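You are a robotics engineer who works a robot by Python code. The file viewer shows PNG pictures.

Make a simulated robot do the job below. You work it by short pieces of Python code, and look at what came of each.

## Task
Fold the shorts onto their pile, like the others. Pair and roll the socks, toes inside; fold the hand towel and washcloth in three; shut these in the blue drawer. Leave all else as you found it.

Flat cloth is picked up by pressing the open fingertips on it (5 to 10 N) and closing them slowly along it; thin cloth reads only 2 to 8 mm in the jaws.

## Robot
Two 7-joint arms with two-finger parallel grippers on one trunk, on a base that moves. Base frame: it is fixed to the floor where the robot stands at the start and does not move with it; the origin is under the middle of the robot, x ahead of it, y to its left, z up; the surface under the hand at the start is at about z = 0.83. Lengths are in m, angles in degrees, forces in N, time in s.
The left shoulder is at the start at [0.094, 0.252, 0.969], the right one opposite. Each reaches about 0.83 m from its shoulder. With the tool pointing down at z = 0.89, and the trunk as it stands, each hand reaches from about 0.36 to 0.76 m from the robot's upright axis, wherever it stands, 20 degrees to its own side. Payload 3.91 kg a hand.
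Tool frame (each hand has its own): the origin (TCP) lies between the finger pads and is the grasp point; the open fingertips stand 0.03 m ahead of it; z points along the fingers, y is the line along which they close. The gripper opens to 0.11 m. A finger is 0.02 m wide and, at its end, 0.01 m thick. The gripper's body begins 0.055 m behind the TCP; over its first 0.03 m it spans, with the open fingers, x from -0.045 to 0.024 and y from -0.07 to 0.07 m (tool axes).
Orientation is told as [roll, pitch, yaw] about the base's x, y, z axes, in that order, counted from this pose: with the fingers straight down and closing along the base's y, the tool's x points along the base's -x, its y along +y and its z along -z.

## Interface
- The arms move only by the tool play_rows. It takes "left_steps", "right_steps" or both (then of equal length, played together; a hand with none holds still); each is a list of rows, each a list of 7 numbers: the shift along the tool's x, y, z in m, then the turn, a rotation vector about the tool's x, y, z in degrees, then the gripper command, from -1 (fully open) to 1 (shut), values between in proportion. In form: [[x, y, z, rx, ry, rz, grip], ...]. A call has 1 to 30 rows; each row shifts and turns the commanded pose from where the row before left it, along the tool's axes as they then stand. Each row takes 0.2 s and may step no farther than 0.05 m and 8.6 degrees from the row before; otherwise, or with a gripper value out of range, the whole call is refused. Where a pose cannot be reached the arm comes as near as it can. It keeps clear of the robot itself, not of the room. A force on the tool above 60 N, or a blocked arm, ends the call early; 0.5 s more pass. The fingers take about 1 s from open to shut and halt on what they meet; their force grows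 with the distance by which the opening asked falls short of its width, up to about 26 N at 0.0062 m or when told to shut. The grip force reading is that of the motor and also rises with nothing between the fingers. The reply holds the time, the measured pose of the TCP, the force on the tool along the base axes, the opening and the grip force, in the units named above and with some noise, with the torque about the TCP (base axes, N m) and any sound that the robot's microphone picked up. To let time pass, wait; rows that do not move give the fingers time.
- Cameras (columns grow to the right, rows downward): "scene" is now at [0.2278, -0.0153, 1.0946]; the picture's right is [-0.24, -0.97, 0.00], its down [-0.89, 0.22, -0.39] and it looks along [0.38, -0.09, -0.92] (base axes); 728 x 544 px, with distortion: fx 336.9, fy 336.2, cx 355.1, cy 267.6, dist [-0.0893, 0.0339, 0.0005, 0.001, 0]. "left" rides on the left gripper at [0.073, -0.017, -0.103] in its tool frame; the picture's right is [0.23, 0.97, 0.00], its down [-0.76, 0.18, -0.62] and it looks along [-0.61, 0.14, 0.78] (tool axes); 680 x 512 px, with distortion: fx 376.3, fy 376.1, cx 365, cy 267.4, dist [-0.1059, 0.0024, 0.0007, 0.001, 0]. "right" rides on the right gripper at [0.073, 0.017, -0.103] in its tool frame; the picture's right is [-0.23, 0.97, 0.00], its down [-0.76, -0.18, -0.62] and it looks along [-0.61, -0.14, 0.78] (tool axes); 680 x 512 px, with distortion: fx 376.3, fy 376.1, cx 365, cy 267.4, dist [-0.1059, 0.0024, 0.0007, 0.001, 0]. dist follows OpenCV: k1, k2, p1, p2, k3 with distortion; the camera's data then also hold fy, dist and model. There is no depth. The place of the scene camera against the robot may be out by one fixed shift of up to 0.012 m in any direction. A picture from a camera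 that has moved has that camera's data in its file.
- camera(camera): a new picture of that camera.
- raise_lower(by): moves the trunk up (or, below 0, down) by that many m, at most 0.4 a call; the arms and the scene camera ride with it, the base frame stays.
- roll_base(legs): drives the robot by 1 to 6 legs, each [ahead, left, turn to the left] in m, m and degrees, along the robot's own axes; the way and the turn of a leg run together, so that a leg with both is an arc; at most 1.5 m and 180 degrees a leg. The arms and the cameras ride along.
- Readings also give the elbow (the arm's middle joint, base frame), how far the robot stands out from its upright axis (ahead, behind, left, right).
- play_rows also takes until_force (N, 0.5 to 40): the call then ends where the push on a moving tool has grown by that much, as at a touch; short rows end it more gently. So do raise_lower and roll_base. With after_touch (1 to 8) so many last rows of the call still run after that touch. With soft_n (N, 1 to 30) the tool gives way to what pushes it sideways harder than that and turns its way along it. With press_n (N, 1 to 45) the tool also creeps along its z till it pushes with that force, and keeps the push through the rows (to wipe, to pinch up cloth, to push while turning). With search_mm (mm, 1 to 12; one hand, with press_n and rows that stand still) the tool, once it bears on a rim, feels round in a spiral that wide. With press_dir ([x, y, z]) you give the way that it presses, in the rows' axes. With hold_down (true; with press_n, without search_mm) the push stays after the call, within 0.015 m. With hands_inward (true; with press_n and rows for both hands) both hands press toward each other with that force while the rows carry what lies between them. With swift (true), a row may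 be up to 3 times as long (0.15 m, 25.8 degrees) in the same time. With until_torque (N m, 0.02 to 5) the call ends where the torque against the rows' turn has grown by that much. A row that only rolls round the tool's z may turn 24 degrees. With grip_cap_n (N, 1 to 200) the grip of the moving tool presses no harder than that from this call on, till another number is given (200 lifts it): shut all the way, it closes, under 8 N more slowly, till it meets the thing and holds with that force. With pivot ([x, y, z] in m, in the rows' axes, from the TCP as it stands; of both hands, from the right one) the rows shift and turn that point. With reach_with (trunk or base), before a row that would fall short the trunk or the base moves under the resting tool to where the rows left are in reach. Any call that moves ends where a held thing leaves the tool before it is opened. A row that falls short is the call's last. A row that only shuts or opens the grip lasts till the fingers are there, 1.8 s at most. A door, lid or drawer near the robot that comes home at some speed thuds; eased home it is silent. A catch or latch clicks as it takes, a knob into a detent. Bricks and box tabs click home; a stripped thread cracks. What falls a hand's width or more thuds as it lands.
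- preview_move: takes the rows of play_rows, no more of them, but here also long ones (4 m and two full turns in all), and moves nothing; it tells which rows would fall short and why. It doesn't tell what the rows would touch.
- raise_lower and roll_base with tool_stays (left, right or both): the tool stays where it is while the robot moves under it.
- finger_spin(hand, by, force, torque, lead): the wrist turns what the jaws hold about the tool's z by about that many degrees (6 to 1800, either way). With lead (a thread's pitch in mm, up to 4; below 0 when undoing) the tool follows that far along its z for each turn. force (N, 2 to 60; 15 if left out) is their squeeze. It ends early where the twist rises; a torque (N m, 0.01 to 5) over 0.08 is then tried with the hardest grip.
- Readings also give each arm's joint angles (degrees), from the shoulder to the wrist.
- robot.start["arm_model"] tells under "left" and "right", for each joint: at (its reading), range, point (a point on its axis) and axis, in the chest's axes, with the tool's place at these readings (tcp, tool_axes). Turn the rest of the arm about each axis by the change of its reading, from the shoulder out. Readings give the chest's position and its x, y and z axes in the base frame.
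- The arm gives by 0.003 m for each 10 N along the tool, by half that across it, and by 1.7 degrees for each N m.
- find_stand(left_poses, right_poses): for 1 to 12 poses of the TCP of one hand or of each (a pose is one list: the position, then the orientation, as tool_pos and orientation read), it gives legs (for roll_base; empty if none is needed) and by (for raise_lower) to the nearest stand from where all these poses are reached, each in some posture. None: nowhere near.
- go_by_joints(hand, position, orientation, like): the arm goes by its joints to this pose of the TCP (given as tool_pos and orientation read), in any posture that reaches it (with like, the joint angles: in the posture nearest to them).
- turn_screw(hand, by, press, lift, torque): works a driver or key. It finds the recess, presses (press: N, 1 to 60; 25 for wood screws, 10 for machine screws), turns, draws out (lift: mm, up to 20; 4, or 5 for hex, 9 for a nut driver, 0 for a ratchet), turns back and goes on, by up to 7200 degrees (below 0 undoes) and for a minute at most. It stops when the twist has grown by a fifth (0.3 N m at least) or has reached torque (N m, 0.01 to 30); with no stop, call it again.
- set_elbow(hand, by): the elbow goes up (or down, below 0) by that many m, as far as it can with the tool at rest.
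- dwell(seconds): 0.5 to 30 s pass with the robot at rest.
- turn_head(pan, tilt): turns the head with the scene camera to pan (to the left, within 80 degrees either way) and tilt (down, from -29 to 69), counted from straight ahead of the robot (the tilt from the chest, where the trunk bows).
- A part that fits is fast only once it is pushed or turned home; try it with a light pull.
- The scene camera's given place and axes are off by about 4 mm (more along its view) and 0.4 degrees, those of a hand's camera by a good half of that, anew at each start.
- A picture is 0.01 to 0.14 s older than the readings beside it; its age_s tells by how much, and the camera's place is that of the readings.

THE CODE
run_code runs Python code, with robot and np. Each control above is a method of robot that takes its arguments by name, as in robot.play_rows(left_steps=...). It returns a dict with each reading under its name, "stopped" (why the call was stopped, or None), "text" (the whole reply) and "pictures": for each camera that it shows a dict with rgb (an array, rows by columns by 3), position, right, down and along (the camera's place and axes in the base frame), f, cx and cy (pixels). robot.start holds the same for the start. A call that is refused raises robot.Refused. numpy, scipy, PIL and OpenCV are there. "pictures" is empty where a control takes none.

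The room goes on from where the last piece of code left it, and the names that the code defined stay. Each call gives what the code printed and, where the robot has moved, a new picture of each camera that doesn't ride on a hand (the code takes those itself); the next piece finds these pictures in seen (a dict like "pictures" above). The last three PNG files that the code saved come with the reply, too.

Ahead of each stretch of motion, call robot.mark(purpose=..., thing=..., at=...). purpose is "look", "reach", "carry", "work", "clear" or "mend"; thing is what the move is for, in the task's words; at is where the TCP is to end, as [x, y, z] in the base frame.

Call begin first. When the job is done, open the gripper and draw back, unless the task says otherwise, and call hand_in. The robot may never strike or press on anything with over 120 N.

Request:
begin()

```text
The code runs in /workdir/runs/start0.
t: 0.0
left_tool_pos: [0.5388, 0.1685, 0.9371]
left_orientation: [0.2, 0.1, -0.1]
left_wrist_force: [0.0, 0.0, 0.0]
left_moment: [0.0, 0.0, 0.0]
left_finger_gap: 0.1102
left_finger_force: 0.0
left_joint angles: [150.0, 34.8, -94.3, 94.4, 109.2, -97.4, 60.0]
left_elbow: [0.3631, 0.4171, 1.0791]
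right_tool_pos: [0.5211, -0.2852, 0.9333]
right_orientation: [0.1, -0.1, -0.3]
right_wrist_force: [0.0, 0.0, 0.0]
right_moment: [0.0, 0.0, 0.0]
right_finger_gap: 0.1102
right_finger_force: 0.1
right_joint angles: [153.5, 51.9, -98.3, 100.8, 108.0, -98.9, 49.5]
right_elbow: [0.3019, -0.4949, 1.066]
trunk travel left (down, up): [-0.228, 0.286]
robot x, y, heading: [-0.0036, -0.0013, -0.1]
stands out: [0.59, 0.32, 0.49, 0.56]
chest position: [0.0785, -0.0001, 0.9815]
chest axes: [[0.7944, 0.0, -0.6074], [0.0, 1.0, 0.0], [0.6074, 0.0, 0.7944]]
head pan, tilt: [-13.9, 67.0]
at 0 s; pictures: scene
```

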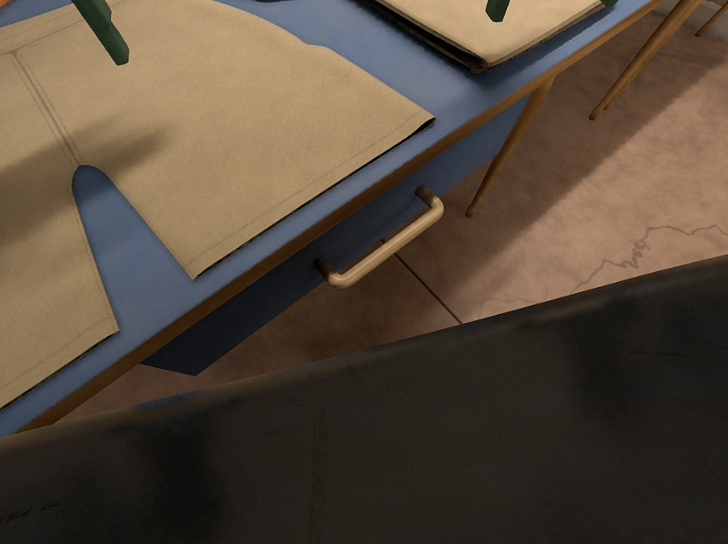

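```python
import numpy as np, cv2
from PIL import Image
print(robot.start.keys())
print(robot.start['arm_model'])
print([m for m in dir(robot) if not m.startswith('_')])
for c in ['left','right']:
    r=robot.camera(camera=c)
    p=r['pictures'][c]
    print({k:v for k,v in p.items() if k!='rgb'})
    Image.fromarray(p['rgb']).save(f'{c}.png')
print({k:v for k,v in robot.start['pictures']['scene'].items() if k!='rgb'})
```

```text
dict_keys(['stopped', 'text', 't', 'left_tool_pos', 'left_orientation', 'left_wrist_force', 'left_moment', 'left_finger_gap', 'left_finger_force', 'left_joint angles', 'left_elbow', 'right_tool_pos', 'right_orientation', 'right_wrist_force', 'right_moment', 'right_finger_gap', 'right_finger_force', 'right_joint angles', 'right_elbow', 'trunk travel left (down, up)', 'robot x, y, heading', 'stands out', 'chest position', 'chest axes', 'head pan, tilt', 'pictures', 'arm_model'])
{'left': {'at': [150.02, 34.76, -94.28, 94.38, 109.21, -97.36, 60.02], 'range': [[-66.0, 170.0], [-23.0, 147.0], [-147.0, 147.0], [2.0, 144.0], [-164.0, 164.0], [-115.0, 115.0], [-172.0, 172.0]], 'point': [[0.02, 0.182, 0.0], [0.02, 0.252, 0.0], [0.061, 0.3089, 0.0711], [0.1671, 0.4172, 0.2505], [0.2112, 0.3478, 0.3121], [0.2773, 0.168, 0.3956], [0.3107, 0.1682, 0.3518]], 'axis': [[0.0, -1.0, 0.0], [-0.8662, 0.0, 0.4996], [-0.4105, -0.5701, -0.7117], [0.8426, 0.0613, -0.5351], [-0.3163, 0.8604, -0.3995], [-0.6888, -0.4979, -0.5269], [-0.6063, -0.0027, 0.7952]], 'slides': [False, False, False, False, False, False, False], 'tcp': [0.3925, 0.1685, 0.2445], 'tool_axes': [[-0.7952, 0.0022, -0.6063], [0.0001, 1.0, 0.0034], [0.6063, 0.0027, -0.7952]]}, 'right': {'at': [153.47, 51.86, -98.34, 100.78, 108.04, -98.88, 49.5], 'range': [[-66.0, 170.0], [-23.0, 147.0], [-147.0, 147.0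], [2.0, 144.0], [-164.0, 164.0], [-115.0, 115.0], [-172.0, 172.0]], 'point': [[0.02, -0.182, 0.0], [0.02, -0.252, 0.0], [0.0475, -0.3305, 0.0552], [0.1261, -0.4954, 0.2028], [0.1779, -0.4417, 0.2735], [0.2651, -0.2856, 0.3815], [0.2986, -0.2855, 0.3379]], 'axis': [[0.0, -1.0, 0.0], [0.8947, 0.0, -0.4466], [0.2758, -0.7865, 0.5526], [-0.8343, 0.0895, 0.544], [0.4173, 0.7474, 0.517], [0.6009, -0.6537, 0.4601], [0.6092, 0.0019, -0.793]], 'slides': [False, False, False, False, False, False, False], 'tcp': [0.3809, -0.2852, 0.2308], 'tool_axes': [[-0.793, 0.0055, -0.6092], [0.0032, 1.0, 0.0049], [0.6092, 0.0019, -0.793]]}}
['Refused', 'start']
{'position': array([0.4661, 0.1514, 1.0404]), 'right': array([-0.2257,  0.9742,  0.003 ]), 'down': array([0.7631, 0.1749, 0.6221]), 'along': array([ 0.6056,  0.1427, -0.7829]), 'f': 376.3, 'cx': 365.0, 'cy': 267.4, 'fy': 376.1, 'dist': array([-0.1059,  0.0024,  0.0007,  0.001 ,  0.    ]), 'model': 'radial', 'age_s': 0.042}
{'position': array([ 0.4483, -0.2675,  1.0367]), 'right': array([0.2323, 0.9727, 0.0025]), 'down': array([ 0.7597, -0.1831,  0.624 ]), 'along': array([ 0.6074, -0.1431, -0.7815]), 'f': 376.3, 'cx': 365.0, 'cy': 267.4, 'fy': 376.1, 'dist': array([-0.1059,  0.0024,  0.0007,  0.001 ,  0.    ]), 'model': 'radial', 'age_s': 0.05}
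{'position': array([ 0.2278, -0.0153,  1.0946]), 'right': array([-0.2408, -0.9706,  0.    ]), 'down': array([-0.8934,  0.2216, -0.3908]), 'along': array([ 0.3793, -0.0941, -0.9205]), 'f': 336.9, 'cx': 355.1, 'cy': 267.6, 'fy': 336.2, 'dist': array([-0.0893,  0.0339,  0.0005,  0.001 ,  0.    ]), 'model': 'radial', 'age_s': 0.037}
at 0 s; pictures: left.png, right.png
```

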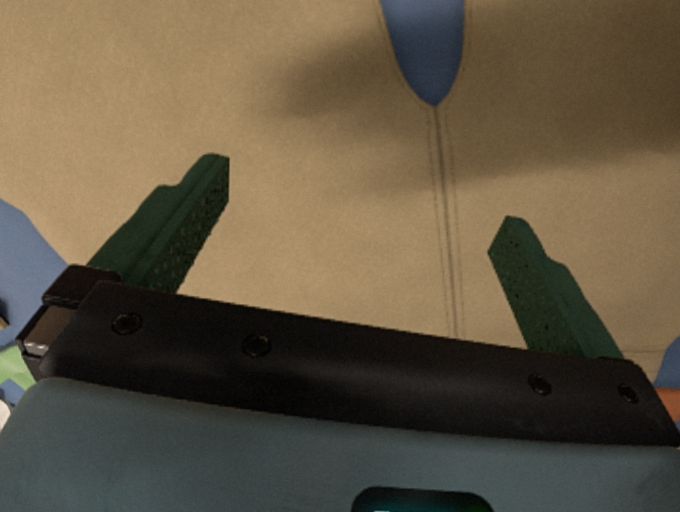

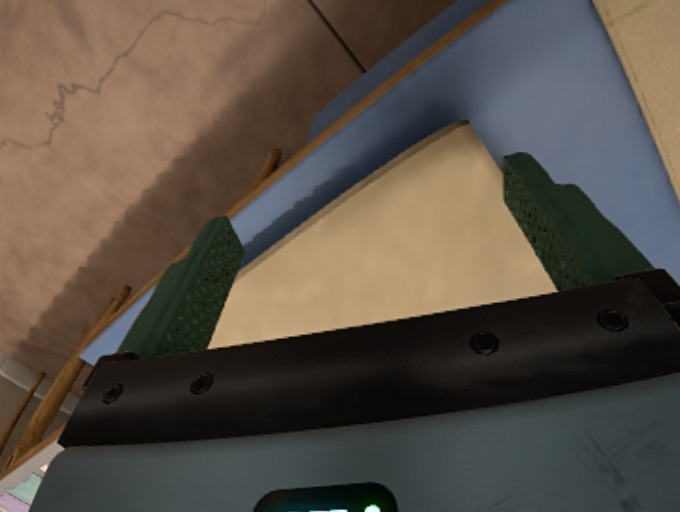

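```python
robot.mark(purpose="look", thing="table with the laundry", at=[0.5388,0.1685,0.9371])
r=robot.turn_head(pan=0, tilt=10)
print(r['text'])
```

```text
t: 1.7
left_tool_pos: [0.5388, 0.1685, 0.9371]
left_orientation: [0.2, 0.1, -0.1]
left_wrist_force: [0.1, 0.1, -0.1]
left_moment: [-0.01, 0.01, 0.0]
left_finger_gap: 0.1102
left_finger_force: 0.0
left_joint angles: [150.0, 34.8, -94.3, 94.4, 109.2, -97.4, 60.0]
left_elbow: [0.3631, 0.4171, 1.0791]
right_tool_pos: [0.5211, -0.2852, 0.9333]
right_orientation: [0.1, -0.1, -0.3]
right_wrist_force: [0.1, 0.2, 0.0]
right_moment: [-0.02, 0.02, 0.0]
right_finger_gap: 0.1102
right_finger_force: 0.1
right_joint angles: [153.5, 51.9, -98.3, 100.8, 108.0, -98.9, 49.5]
right_elbow: [0.3019, -0.4949, 1.066]
trunk travel left (down, up): [-0.228, 0.286]
robot x, y, heading: [-0.0036, -0.0013, -0.1]
stands out: [0.59, 0.32, 0.49, 0.56]
chest position: [0.0785, -0.0001, 0.9815]
chest axes: [[0.7944, 0.0, -0.6074], [0.0, 1.0, 0.0], [0.6074, 0.0, 0.7944]]
head pan, tilt: [-0.1, 10.1]
at 2 s; pictures: scene
```

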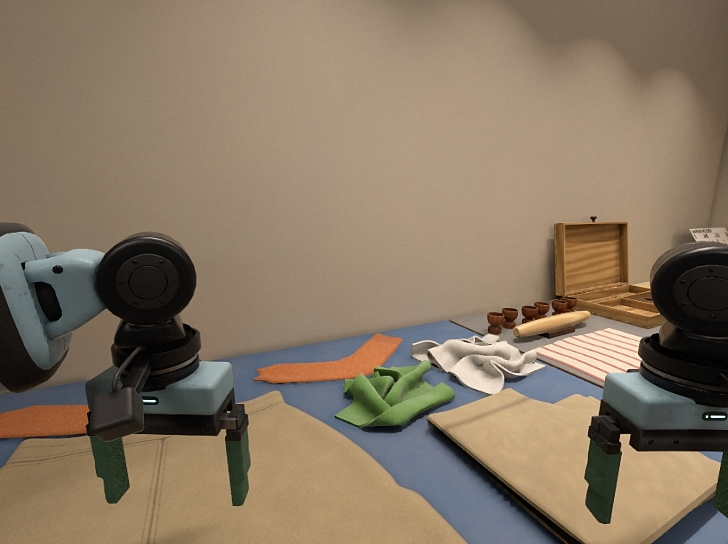

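```python
import os,pickle
src = r'''
import numpy as np, cv2
from PIL import Image
from scipy.spatial.transform import Rotation as Rot
def Kof(p): return np.array([[p['f'],0,p['cx']],[0,p.get('fy',p['f']),p['cy']],[0,0,1.]])
def Rof(p): return np.array([p['right'],p['down'],p['along']],float)
def ray(p,uv):
    uv=np.array(uv,float).reshape(-1,1,2)
    n=cv2.undistortPointsIter(uv,Kof(p),np.array(p['dist'],float),None,None,(cv2.TERM_CRITERIA_COUNT|cv2.TERM_CRITERIA_EPS,50,1e-9)).reshape(-1,2)
    d=np.c_[n,np.ones(len(n))]@Rof(p)
    return d
def px2w(p,uv,z=0.83):
    d=ray(p,uv); o=np.array(p['position'],float)
    t=(z-o[2])/d[:,2]
    return o+d*t[:,None]
def w2px(p,P):
    P=np.array(P,float).reshape(-1,3)
    c=(P-np.array(p['position']))@Rof(p).T
    x=c[:,0]/c[:,2]; y=c[:,1]/c[:,2]
    k1,k2,p1,p2,k3=p['dist']; r2=x*x+y*y
    f=1+k1*r2+k2*r2*r2+k3*r2**3
    xd=x*f+2*p1*x*y+p2*(r2+2*x*x); yd=y*f+p1*(r2+2*y*y)+2*p2*x*y
    u=p['f']*xd+p['cx']; v=p.get('fy',p['f'])*yd+p['cy']
    bad=(c[:,2]<=0.01)|(r2>2.6)
    u[bad]=-1e4; v[bad]=-1e4
    return np.c_[u,v]
def tri(obs):
    A=np.zeros((3,3)); b=np.zeros(3)
    for p,uv in obs:
        d=ray(p,uv)[0]; d/=np.linalg.norm(d); M=np.eye(3)-np.outer(d,d)
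        A+=M; b+=M@np.array(p['position'])
    X=np.linalg.solve(A,b)
    return X,[np.round(w2px(p,X)[0]-np.array(uv),1) for p,uv in obs]
def big(p,name,s=2,crop=None):
    im=Image.fromarray(p['rgb'])
    if crop: im=im.crop(crop)
    im.resize((int(im.width*s),int(im.height*s)),Image.LANCZOS).save(name)
'''
open('hl.py','w').write(src); exec(src)
pics={'s0':robot.start['pictures']['scene'],'s1':seen['scene']}
print({k:v for k,v in seen['scene'].items() if k!='rgb'})
robot.mark(purpose="look", thing="table with the laundry", at=[0.5388,0.1685,1.2])
r=robot.raise_lower(by=0.27)
print(r['text'])
r=robot.turn_head(pan=0, tilt=48)
print(r['text'])
```

```text
{'position': array([ 2.7230e-01, -1.0000e-04,  1.1864e+00]), 'right': array([-0.0013, -1.    ,  0.    ]), 'down': array([-1.752e-01,  2.000e-04, -9.845e-01]), 'along': array([ 0.9845, -0.0012, -0.1752]), 'f': 336.9, 'cx': 355.1, 'cy': 267.6, 'fy': 336.2, 'dist': array([-0.0893,  0.0339,  0.0005,  0.001 ,  0.    ]), 'model': 'radial', 'age_s': 0.039}
t: 5.5
left_tool_pos: [0.5398, 0.1685, 1.2047]
left_orientation: [-0.1, 0.0, -0.2]
left_wrist_force: [0.0, -0.3, 0.3]
left_moment: [0.05, 0.0, 0.0]
left_finger_gap: 0.1102
left_finger_force: 0.1
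left_joint angles: [104.0, 23.9, -67.0, 73.3, 85.4, -113.9, 48.8]
left_elbow: [0.332, 0.3621, 1.2727]
right_tool_pos: [0.5221, -0.285, 1.2015]
right_orientation: [0.3, 0.2, -0.5]
right_wrist_force: [0.3, -0.1, 1.1]
right_moment: [0.03, 0.03, 0.0]
right_finger_gap: 0.1102
right_finger_force: 0.1
right_joint angles: [102.4, 39.8, -65.7, 80.7, 87.1, -114.9, 41.1]
right_elbow: [0.2901, -0.4439, 1.2642]
trunk travel left (down, up): [-0.498, 0.016]
robot x, y, heading: [-0.0035, -0.0013, -0.1]
stands out: [0.59, 0.28, 0.44, 0.52]
chest position: [-0.0019, 0.0002, 1.2493]
chest axes: [[0.981, 0.0, -0.1941], [0.0, 1.0, -0.0001], [0.1941, 0.0001, 0.981]]
head pan, tilt: [-0.1, 10.1]
t: 7.0
left_tool_pos: [0.5386, 0.1687, 1.2065]
left_orientation: [0.0, -0.1, -0.2]
left_wrist_force: [-0.1, 0.0, 0.0]
left_moment: [0.01, -0.01, 0.0]
left_finger_gap: 0.1102
left_finger_force: 0.0
left_joint angles: [104.2, 24.0, -67.0, 73.6, 85.5, -113.9, 49.0]
left_elbow: [0.3322, 0.362, 1.274]
right_tool_pos: [0.5214, -0.2852, 1.2025]
right_orientation: [0.3, 0.1, -0.5]
right_wrist_force: [0.1, -0.3, 0.5]
right_moment: [0.04, 0.01, 0.01]
right_finger_gap: 0.1102
right_finger_force: 0.0
right_joint angles: [102.5, 39.9, -65.7, 80.8, 87.1, -114.9, 41.1]
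right_elbow: [0.2901, -0.4439, 1.2642]
trunk travel left (down, up): [-0.498, 0.016]
robot x, y, heading: [-0.0036, -0.0013, -0.1]
stands out: [0.59, 0.28, 0.44, 0.52]
chest position: [-0.0022, 0.0001, 1.2493]
chest axes: [[0.9811, 0.0, -0.1937], [0.0, 1.0, 0.0], [0.1937, 0.0, 0.9811]]
head pan, tilt: [-0.1, 48.0]
at 7 s; pictures: scene
```

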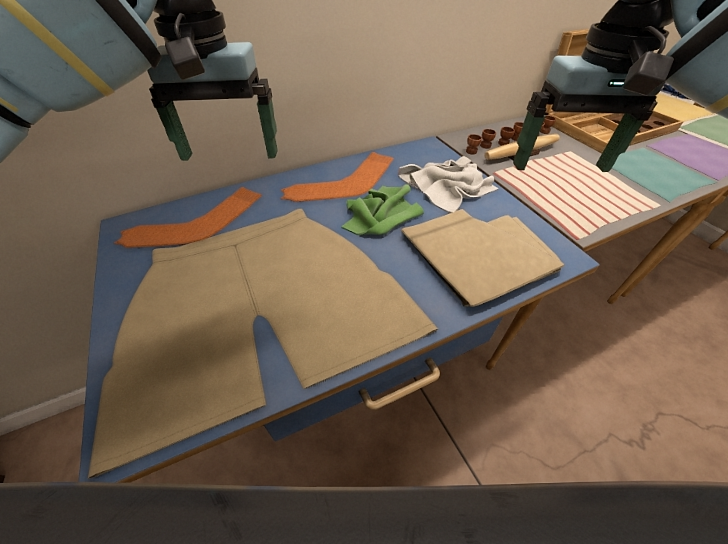

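```python
pics['s2']=seen['scene']
p=pics['s2']; print({k:v for k,v in p.items() if k!='rgb'})
big(p,'a.png',2)
big(p,'b.png',4,crop=(330,80,728,330))
def topview(p,x0,x1,y0,y1,z=0.83,res=0.001,name=None,grid=0.1):
    xs=np.arange(x1,x0,-res); ys=np.arange(y1,y0,-res)
    X,Y=np.meshgrid(xs,ys,indexing='ij')
    uv=w2px(p,np.c_[X.ravel(),Y.ravel(),np.full(X.size,z)]).astype(np.float32)
    im=cv2.remap(p['rgb'],uv[:,0].reshape(X.shape),uv[:,1].reshape(X.shape),cv2.INTER_CUBIC)
    im=np.ascontiguousarray(im)
    if grid:
        for x in np.arange(np.ceil(x0/grid)*grid,x1,grid):
            i=int(round((x1-x)/res)); im[i:i+1,::4]=(255,255,0); cv2.putText(im,f'{x:.2f}',(2,i-2),0,0.4,(255,255,0),1)
        for y in np.arange(np.ceil(y0/grid)*grid,y1,grid):
            j=int(round((y1-y)/res)); im[::4,j:j+1]=(255,255,0); cv2.putText(im,f'{y:.2f}',(j+2,12),0,0.4,(255,255,0),1)
    if name: Image.fromarray(im).save(name)
    return im
topview(p,0.1,1.4,-1.1,0.7,res=0.00125,name='c.png');
```

```text
{'position': array([ 1.2070e-01, -1.0000e-04,  1.4164e+00]), 'right': array([-0.0012, -1.    ,  0.    ]), 'down': array([-0.7436,  0.0009, -0.6687]), 'along': array([ 0.6687, -0.0008, -0.7436]), 'f': 336.9, 'cx': 355.1, 'cy': 267.6, 'fy': 336.2, 'dist': array([-0.0893,  0.0339,  0.0005,  0.001 ,  0.    ]), 'model': 'radial', 'age_s': 0.04}
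at 7 s; pictures: a.png, b.png, c.png
```

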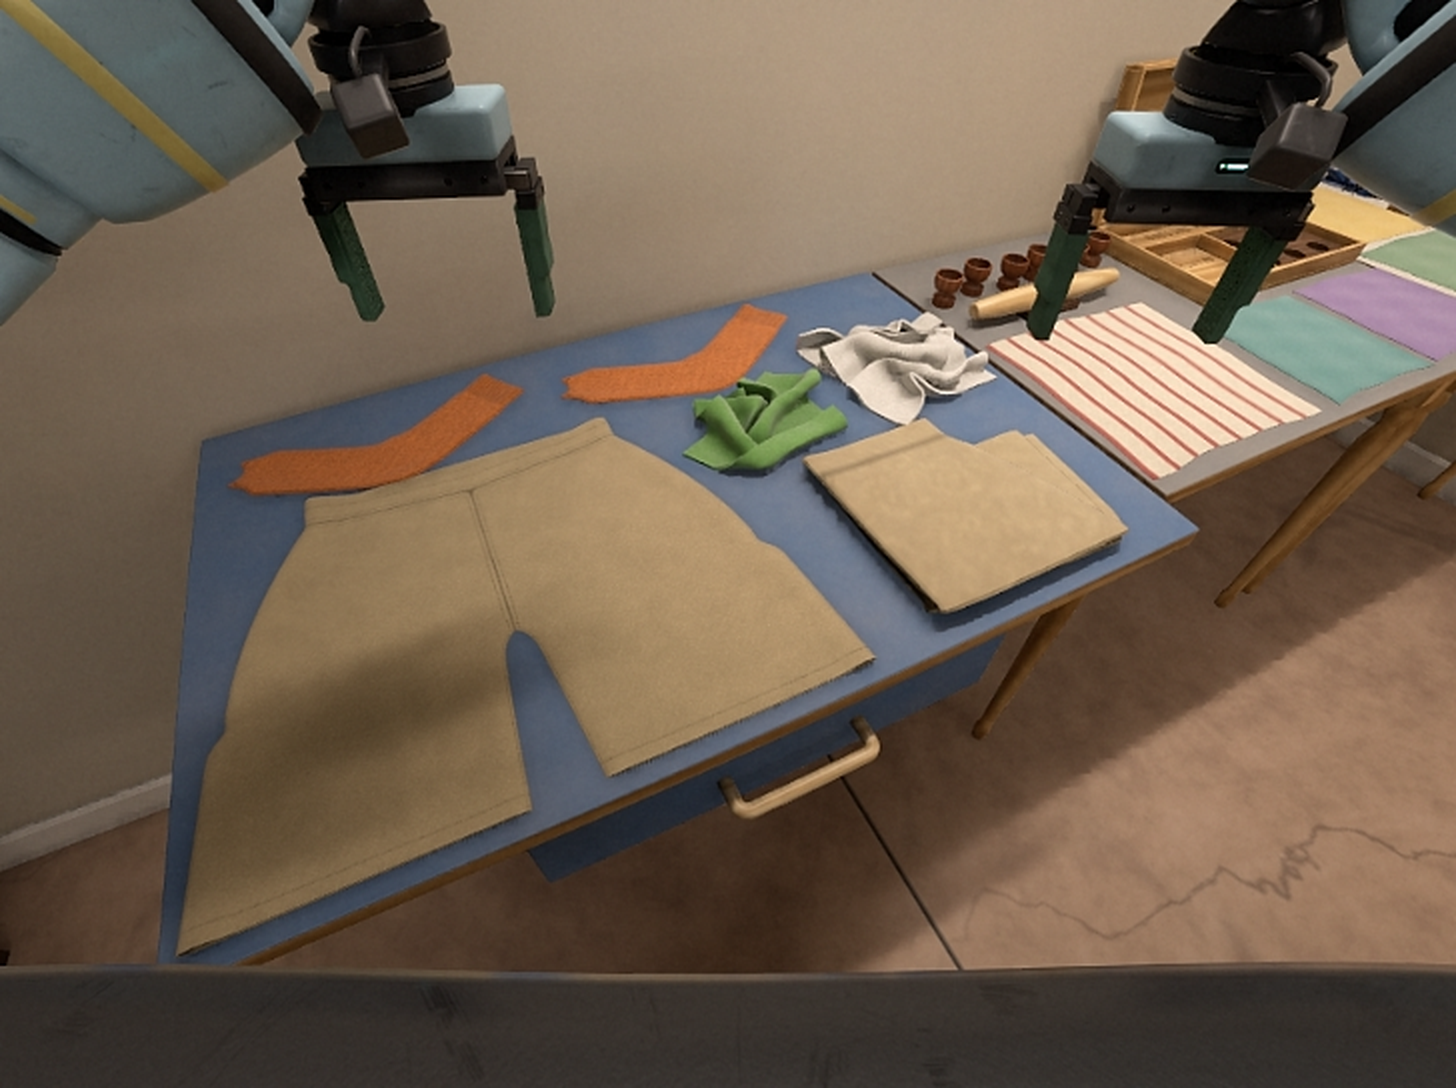

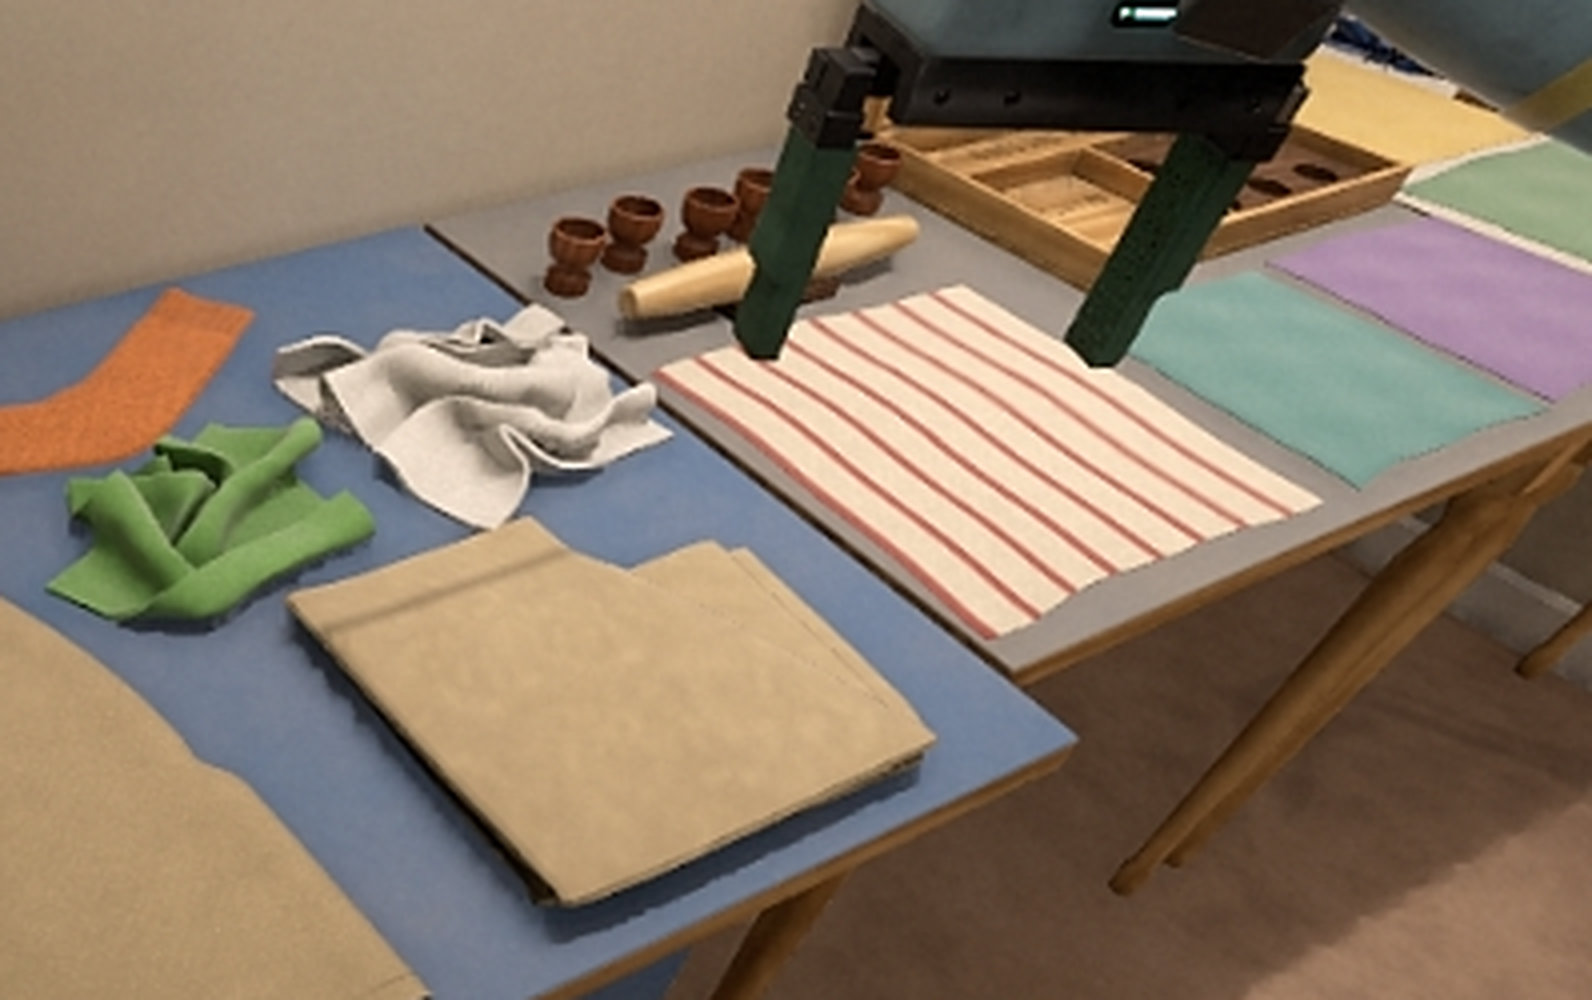

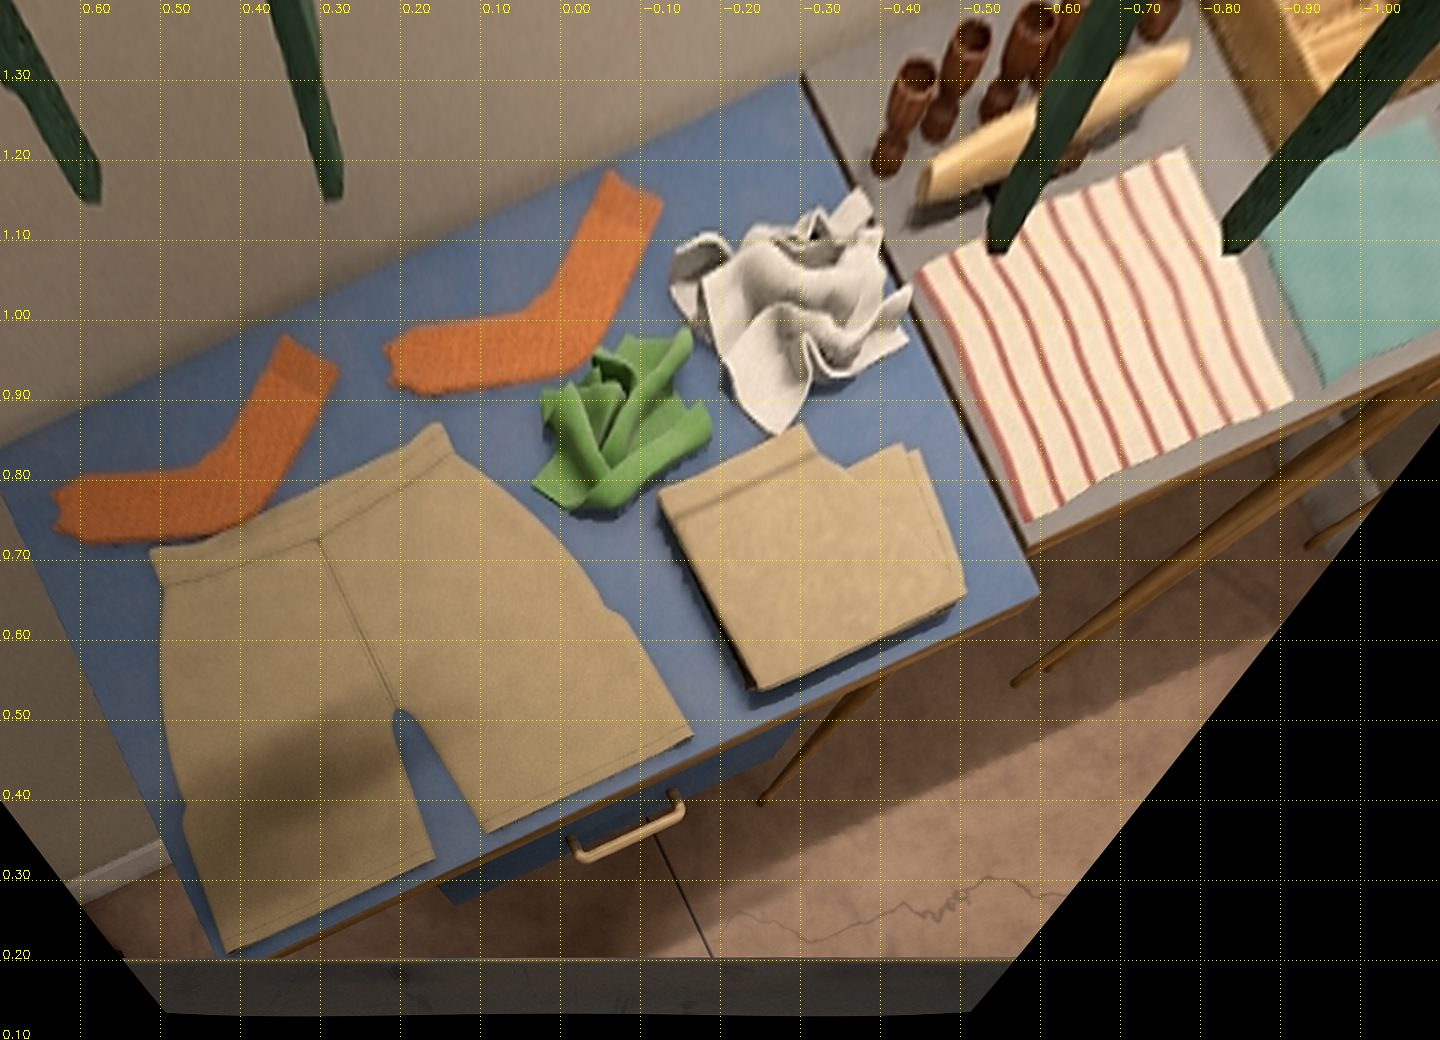

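```python
for c in ['left','right']:
    r=robot.camera(camera=c)
    pics[c+'1']=r['pictures'][c]
    big(pics[c+'1'],f'{c}.png',2)
s0,s1,s2=pics['s0'],pics['s1'],pics['s2']
print('hem R outer',tri([(s0,(436,118)),(s2,(437.5,329.5))]))
print('hem R inner',tri([(s0,(193,278)),(s2,(305,387.5))]))
print('hem L inner',tri([(s0,(119,330)),(s2,(265.5,405))]))
print('crotch',tri([(s0,(84,165)),(s2,(259.5,315.5))]))
print('waist R',tri([(s1,(277,391)),(s2,(302,209))]))
print('table back right',tri([(s1,(448,320)),(s2,(436.5,136.5))]))
print('pile wl',tri([(s1,(427,417)),(s2,(402.5,229.5))]))
print('pile wr',tri([(s1,(509,388.5)),(s2,(462.5,209.5))]))
print('pile fl',tri([(s0,(488,64)),(s2,(472,306))]))
print('sock cuff',tri([(s1,(376,334)),(s2,(373,152.5))]))
print('handle base l',tri([(s0,(321,264)),(s2,(364,394))]))
print('handle base r',tri([(s0,(422,192)),(s2,(430,363))]))
print('handle corner l',tri([(s0,(339,281)),(s2,(373,405))]))
print('handle corner r',tri([(s0,(437,209)),(s2,(436,375))]))
print('drawer bottom l',tri([(s0,(195,375)),(s2,(275.5,441))]))
print(px2w(s2,[(599,265),(436.5,136.5),(101,220)]))
```

```text
hem R outer (array([ 0.4712979 , -0.16188047,  0.84461075]), [array([1.2, 0.6]), array([-0.6, -0.4])])
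hem R inner (array([0.34987417, 0.0860053 , 0.85223662]), [array([ 0. , -0.1]), array([-0.,  0.])])
hem L inner (array([0.3242382 , 0.15274567, 0.84030248]), [array([0.2, 1.5]), array([ 0.1, -0.7])])
crotch (array([0.50642484, 0.19576245, 0.84058086]), [array([-0.1,  0.2]), array([ 0.1, -0.1])])
waist R (array([0.83756473, 0.14269415, 0.85368824]), [array([ 0.8, -0.4]), array([-0.5,  0.3])])
table back right (array([ 1.30113407, -0.30139078,  0.83127971]), [array([0.3, 0.1]), array([-0.3, -0.1])])
pile wl (array([ 0.75821122, -0.11887248,  0.85205079]), [array([0.8, 0.4]), array([-0.5, -0.2])])
pile wr (array([ 0.83538482, -0.28867607,  0.85594624]), [array([0.4, 0.3]), array([-0.2, -0.2])])
pile fl (array([ 0.51699568, -0.23561469,  0.86147636]), [array([2.5, 1.5]), array([-1.3, -1. ])])
sock cuff (array([ 1.16911948, -0.06098205,  0.83664034]), [array([0.3, 0. ]), array([-0.3, -0. ])])
handle base l (array([ 0.34513531, -0.0153076 ,  0.83510526]), [array([ 0.6, -0.4]), array([-0.3,  0.2])])
handle base r (array([ 0.45128026, -0.16045434,  0.74223464]), [array([2. , 1.3]), array([-1., -1.])])
handle corner l (array([ 0.29479538, -0.02445505,  0.92065363]), [array([ 3. , -2.4]), array([-1.3,  0.7])])
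handle corner r (array([ 0.42456121, -0.17081971,  0.73944424]), [array([1.3, 1.3]), array([-0.7, -1. ])])
drawer bottom l (array([0.30670159, 0.16304885, 0.68064099]), [array([0.6, 1.1]), array([-0.1, -0.8])])
[[ 0.65622355 -0.59832222  0.83      ]
 [ 1.30281623 -0.30298487  0.83      ]
 [ 0.83087842  0.71882359  0.83      ]]
at 7 s; pictures: left.png, right.png
```

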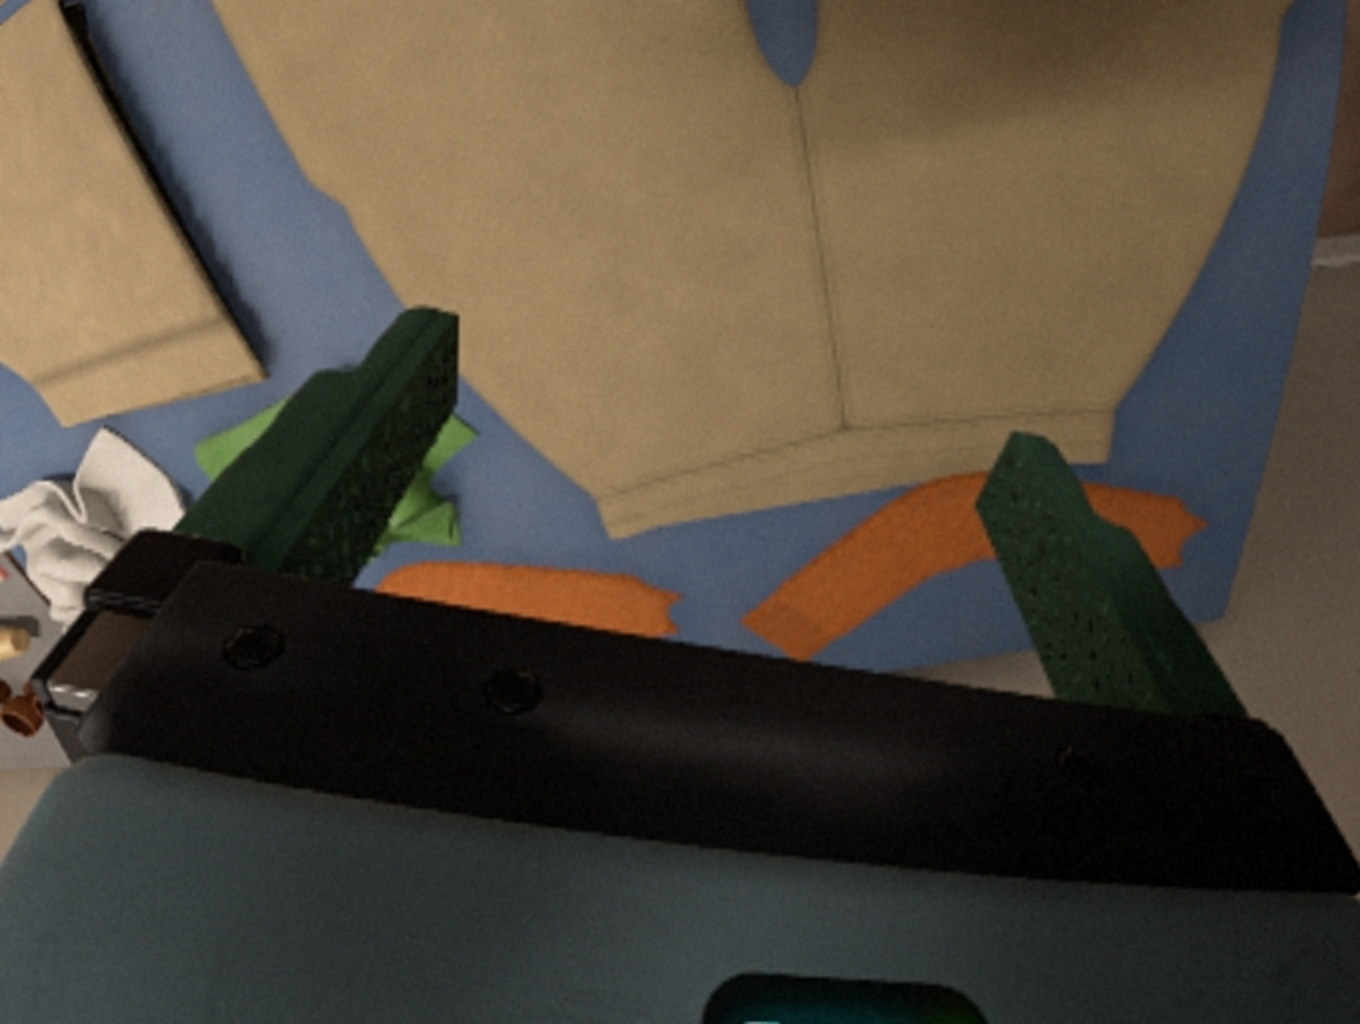

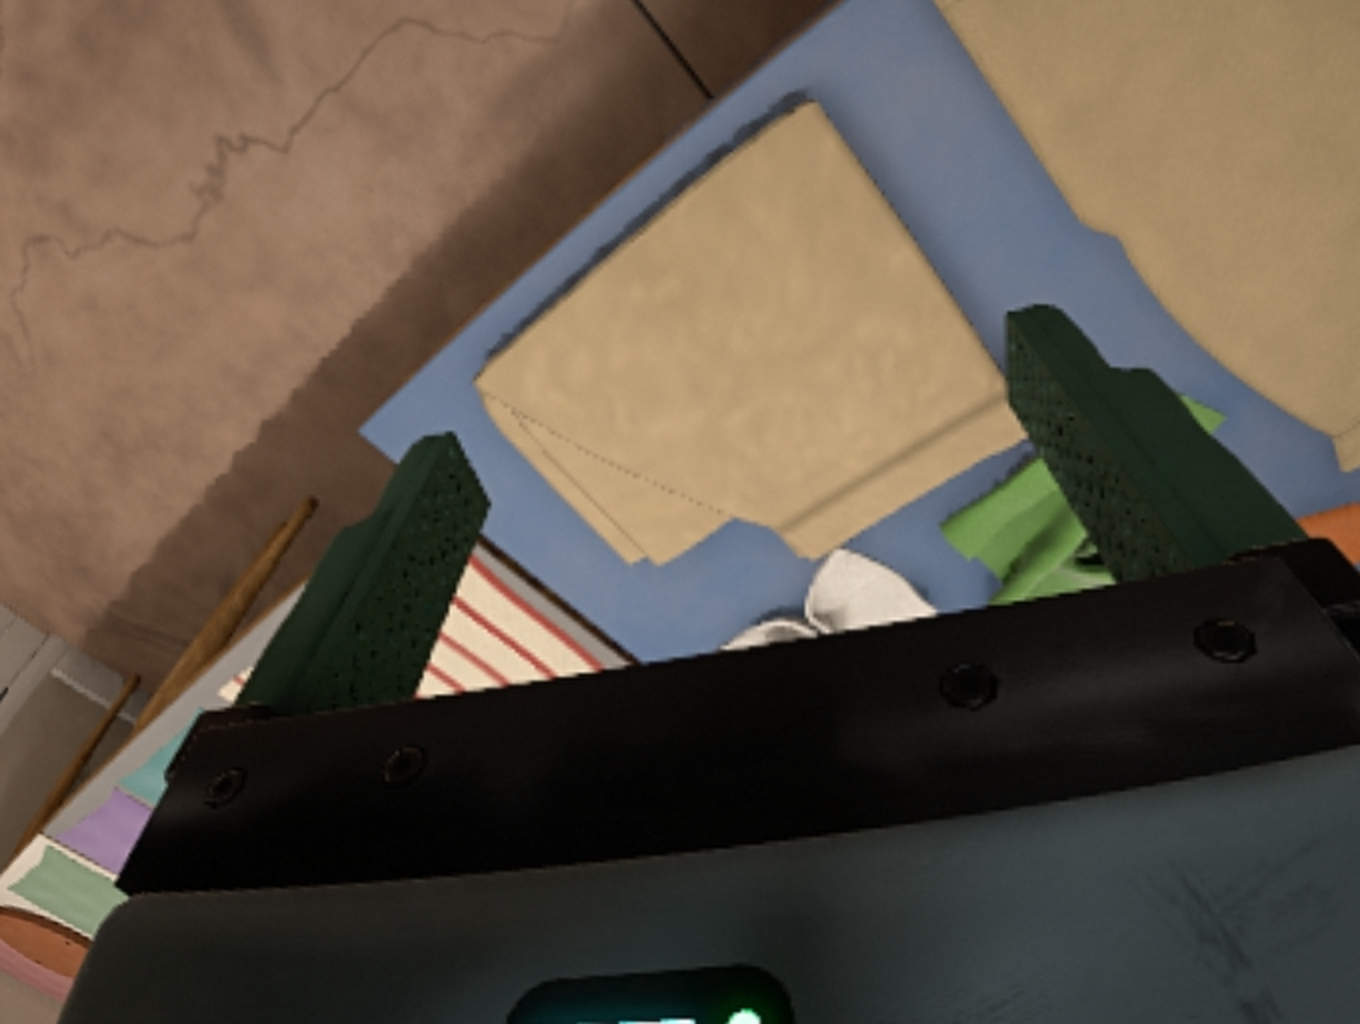

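```python
R1=pics['right1']; L1=pics['left1']
print('table FR',tri([(R1,(179.5,215.5)),(s2,(599,265))]))
print('pile fl',tri([(R1,(407,50.5)),(s2,(472,306))]))
print('pile fr',tri([(R1,(237,190.5)),(s2,(564,265))]))
print('pile wr',tri([(R1,(403,279.5)),(s2,(462.5,209.5)),(L1,(32.5,213.5))]))
print('pile wl',tri([(L1,(133,189)),(s2,(402.5,229.5))]))
print('waist R',tri([(L1,(306,269.5)),(s2,(302,209))]))
print('waist L',tri([(L1,(554.5,231)),(s2,(152.5,249))]))
print('crotch',tri([(L1,(397,43.5)),(s2,(259.5,315.5))]))
print('table BL',tri([(L1,(613,308)),(s2,(101,220))]))
e=px2w(s2,[(599,265),(135,478)],0.83); d=e[1]-e[0]; print(e, np.degrees(np.arctan2(d[1],d[0]))-90)
e=px2w(s2,[(436.5,136.5),(101,220)],0.83); d=e[1]-e[0]; print(np.degrees(np.arctan2(d[1],d[0]))-90)
TH=np.radians(24.7)
Ea=np.array([np.cos(TH),np.sin(TH),0]); Eb=np.array([-np.sin(TH),np.cos(TH),0]); Ez=np.array([0,0,1.])
RT=np.array([Ea,Eb,Ez]).T
def T2W(P): return np.array(P,float)@RT.T
def W2T(P): return np.array(P,float)@RT
def px2t(p,uv,z=0.83): return W2T(px2w(p,uv,z))
def tv(p,a0,a1,b0,b1,z=0.83,res=0.001,name=None,grid=0.05,pts=None):
    xs=np.arange(a1,a0,-res); ys=np.arange(b1,b0,-res)
    X,Y=np.meshgrid(xs,ys,indexing='ij')
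    uv=w2px(p,T2W(np.c_[X.ravel(),Y.ravel(),np.full(X.size,z)])).astype(np.float32)
    im=cv2.remap(p['rgb'],uv[:,0].reshape(X.shape),uv[:,1].reshape(X.shape),cv2.INTER_CUBIC)
    im=np.ascontiguousarray(im)
    if grid:
        for x in np.arange(np.ceil(a0/grid)*grid,a1,grid):
            i=int(round((a1-x)/res)); im[i:i+1,::6]=(255,255,0); cv2.putText(im,f'{x:.2f}',(2,i-2),0,0.4,(255,255,0),1)
        for y in np.arange(np.ceil(b0/grid)*grid,b1,grid):
            j=int(round((b1-y)/res)); im[::6,j:j+1]=(255,255,0); cv2.putText(im,f'{y:.2f}',(j+2,12),0,0.4,(255,255,0),1)
    if pts is not None:
        for q in pts: cv2.circle(im,(int(round((b1-q[1])/res)),int(round((a1-q[0])/res))),4,(255,0,0),1)
    if name: Image.fromarray(im).save(name)
    return im
tv(s2,0.25,1.15,-0.95,0.4,z=0.833,name='a.png')
tv(R1,0.3,0.8,-0.9,-0.3,z=0.852,res=0.0006,name='b.png')
tv(L1,0.5,1.1,-0.5,0.35,z=0.833,res=0.0007,name='c.png');
```

```text
table FR (array([ 0.65216483, -0.59583065,  0.83407625]), [array([1. , 0.1]), array([0.7, 0.1])])
pile fl (array([ 0.51503818, -0.23672742,  0.86189256]), [array([-0.9, -0.5]), array([-0.4, -0.3])])
pile fr (array([ 0.62566223, -0.48038982,  0.86291235]), [array([0.7, 0.2]), array([0.4, 0.1])])
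pile wr (array([ 0.83946907, -0.29524572,  0.84887999]), [array([ 1.7, -0.4]), array([1.2, 1. ]), array([-0. ,  1.9])])
pile wl (array([ 0.76557888, -0.12069175,  0.84274397]), [array([-1.1,  0.8]), array([-0.5,  0.6])])
waist R (array([0.85602299, 0.14453777, 0.8403757 ]), [array([ 0.2, -0.1]), array([ 0.1, -0.1])])
waist L (array([0.6919724 , 0.49543394, 0.84998415]), [array([1.3, 0.3]), array([0.9, 0.2])])
crotch (array([0.51271662, 0.19932097, 0.83077304]), [array([-0.1,  0. ]), array([-0.,  0.])])
table BL (array([0.82813547, 0.71514511, 0.83145858]), [array([0.6, 0.3]), array([0.5, 0.2])])
[[ 0.65622355 -0.59832222  0.83      ]
 [ 0.20870197  0.34184978  0.83      ]] 25.454433302748242
24.79057383312916
at 7 s; pictures: a.png, b.png, c.png
```

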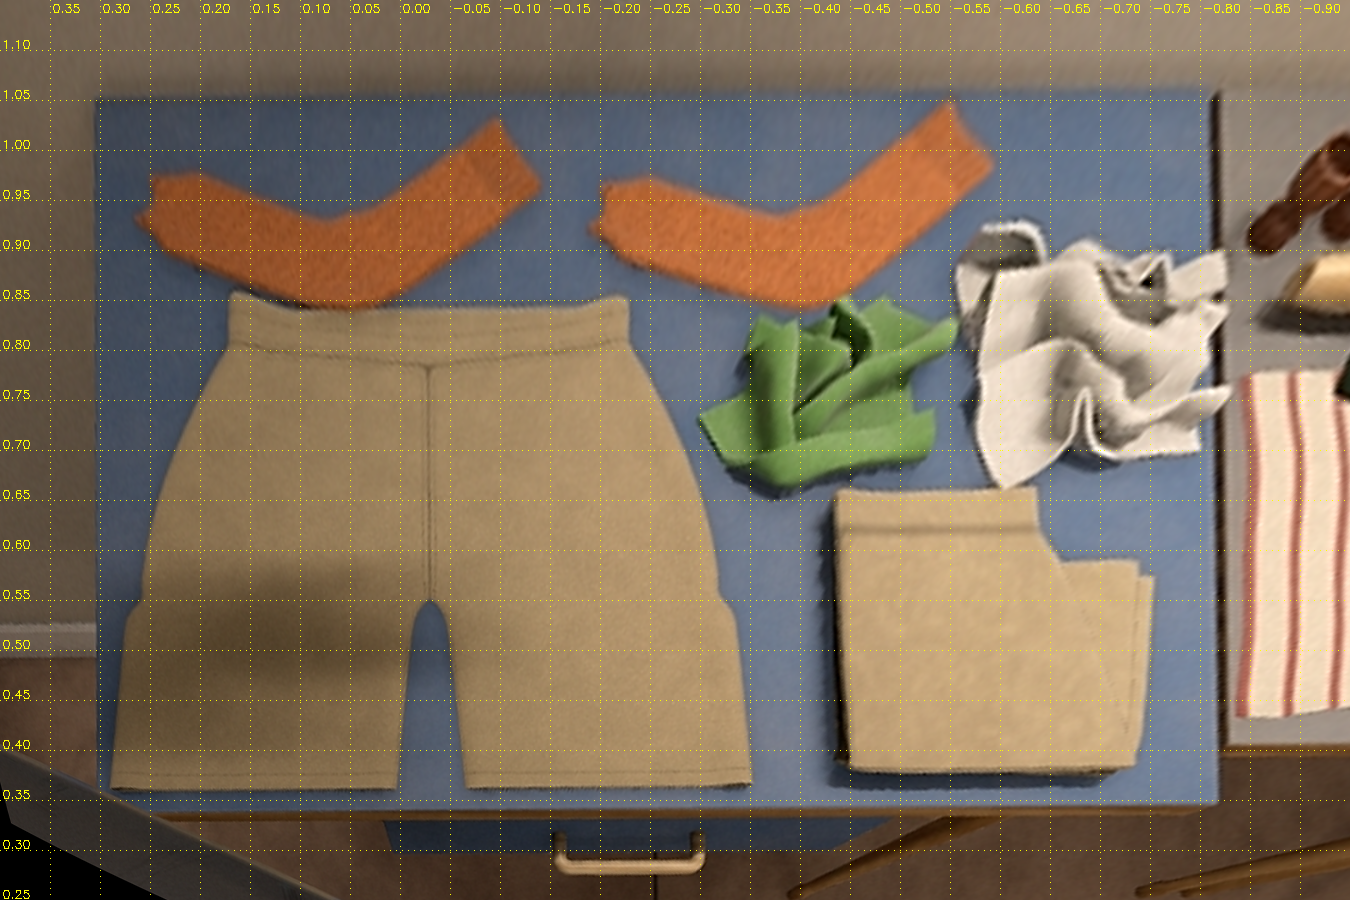

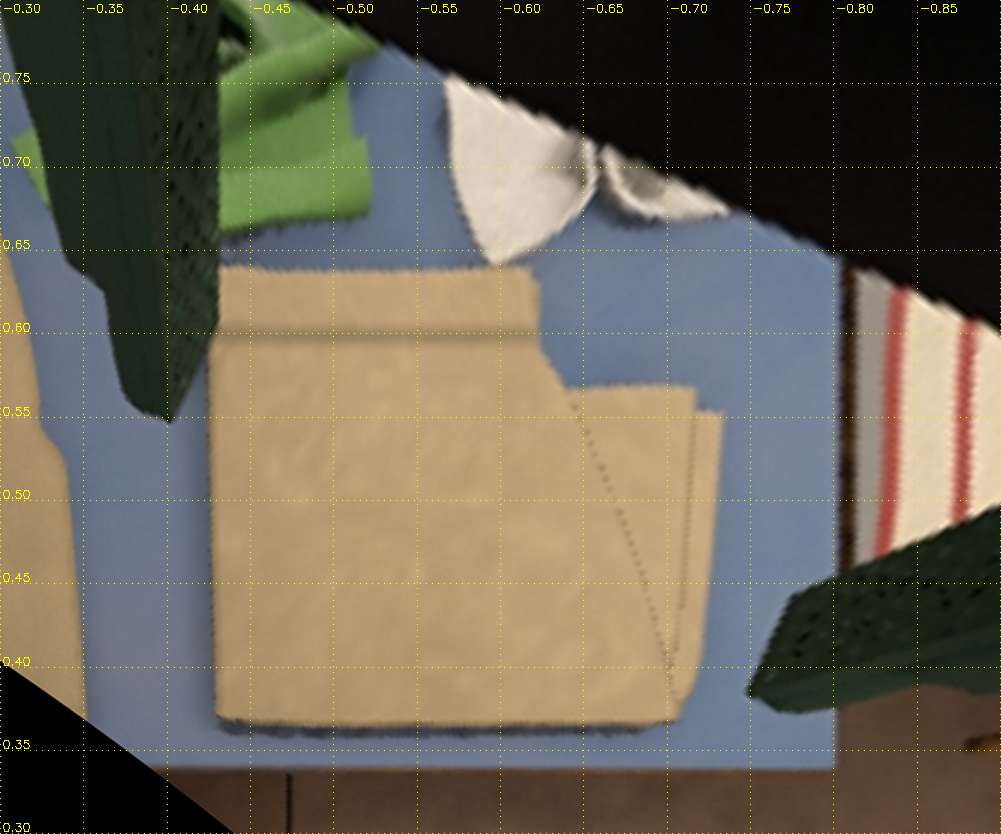

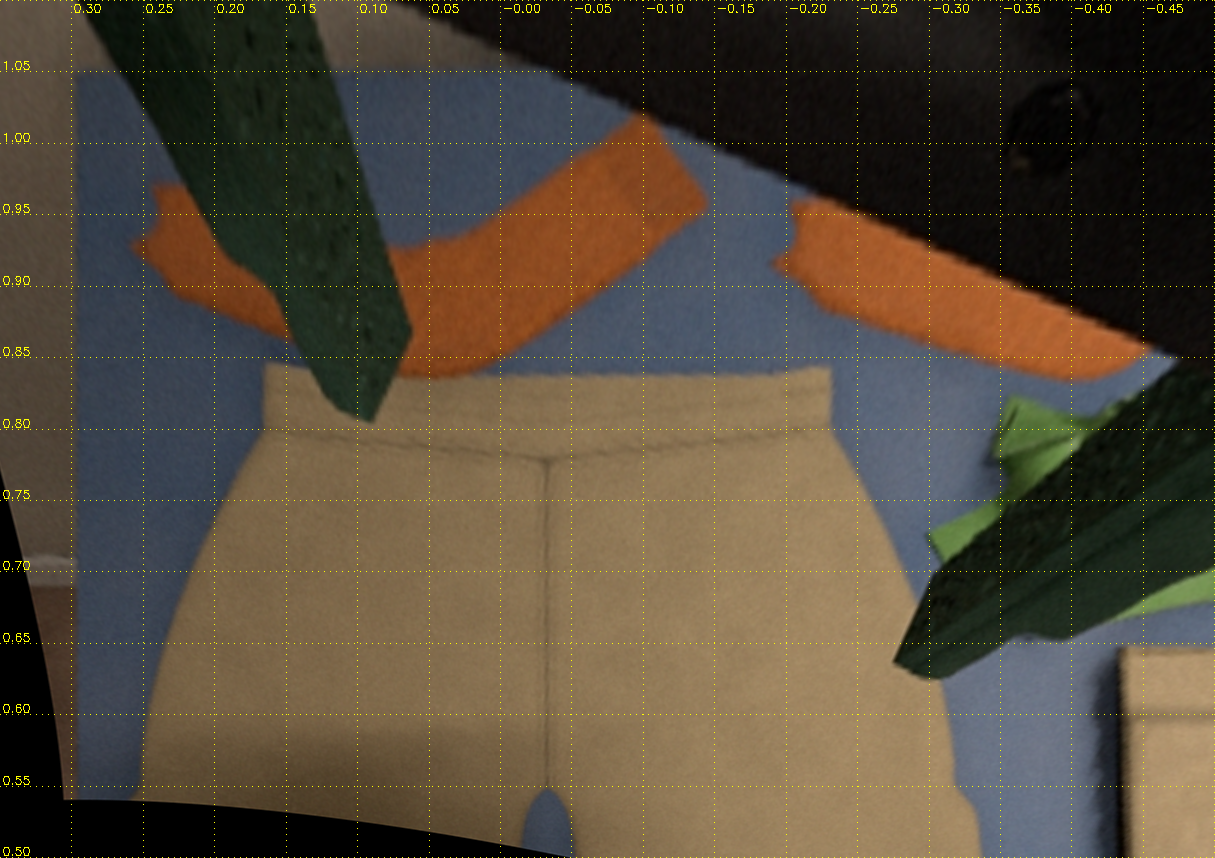

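```python
big(s0,'a.png',5,crop=(340,0,640,150))
big(s1,'b.png',4,crop=(320,320,728,544))
big(s0,'c.png',4,crop=(60,130,460,380))
```

```text
at 7 s; pictures: a.png, b.png, c.png
```

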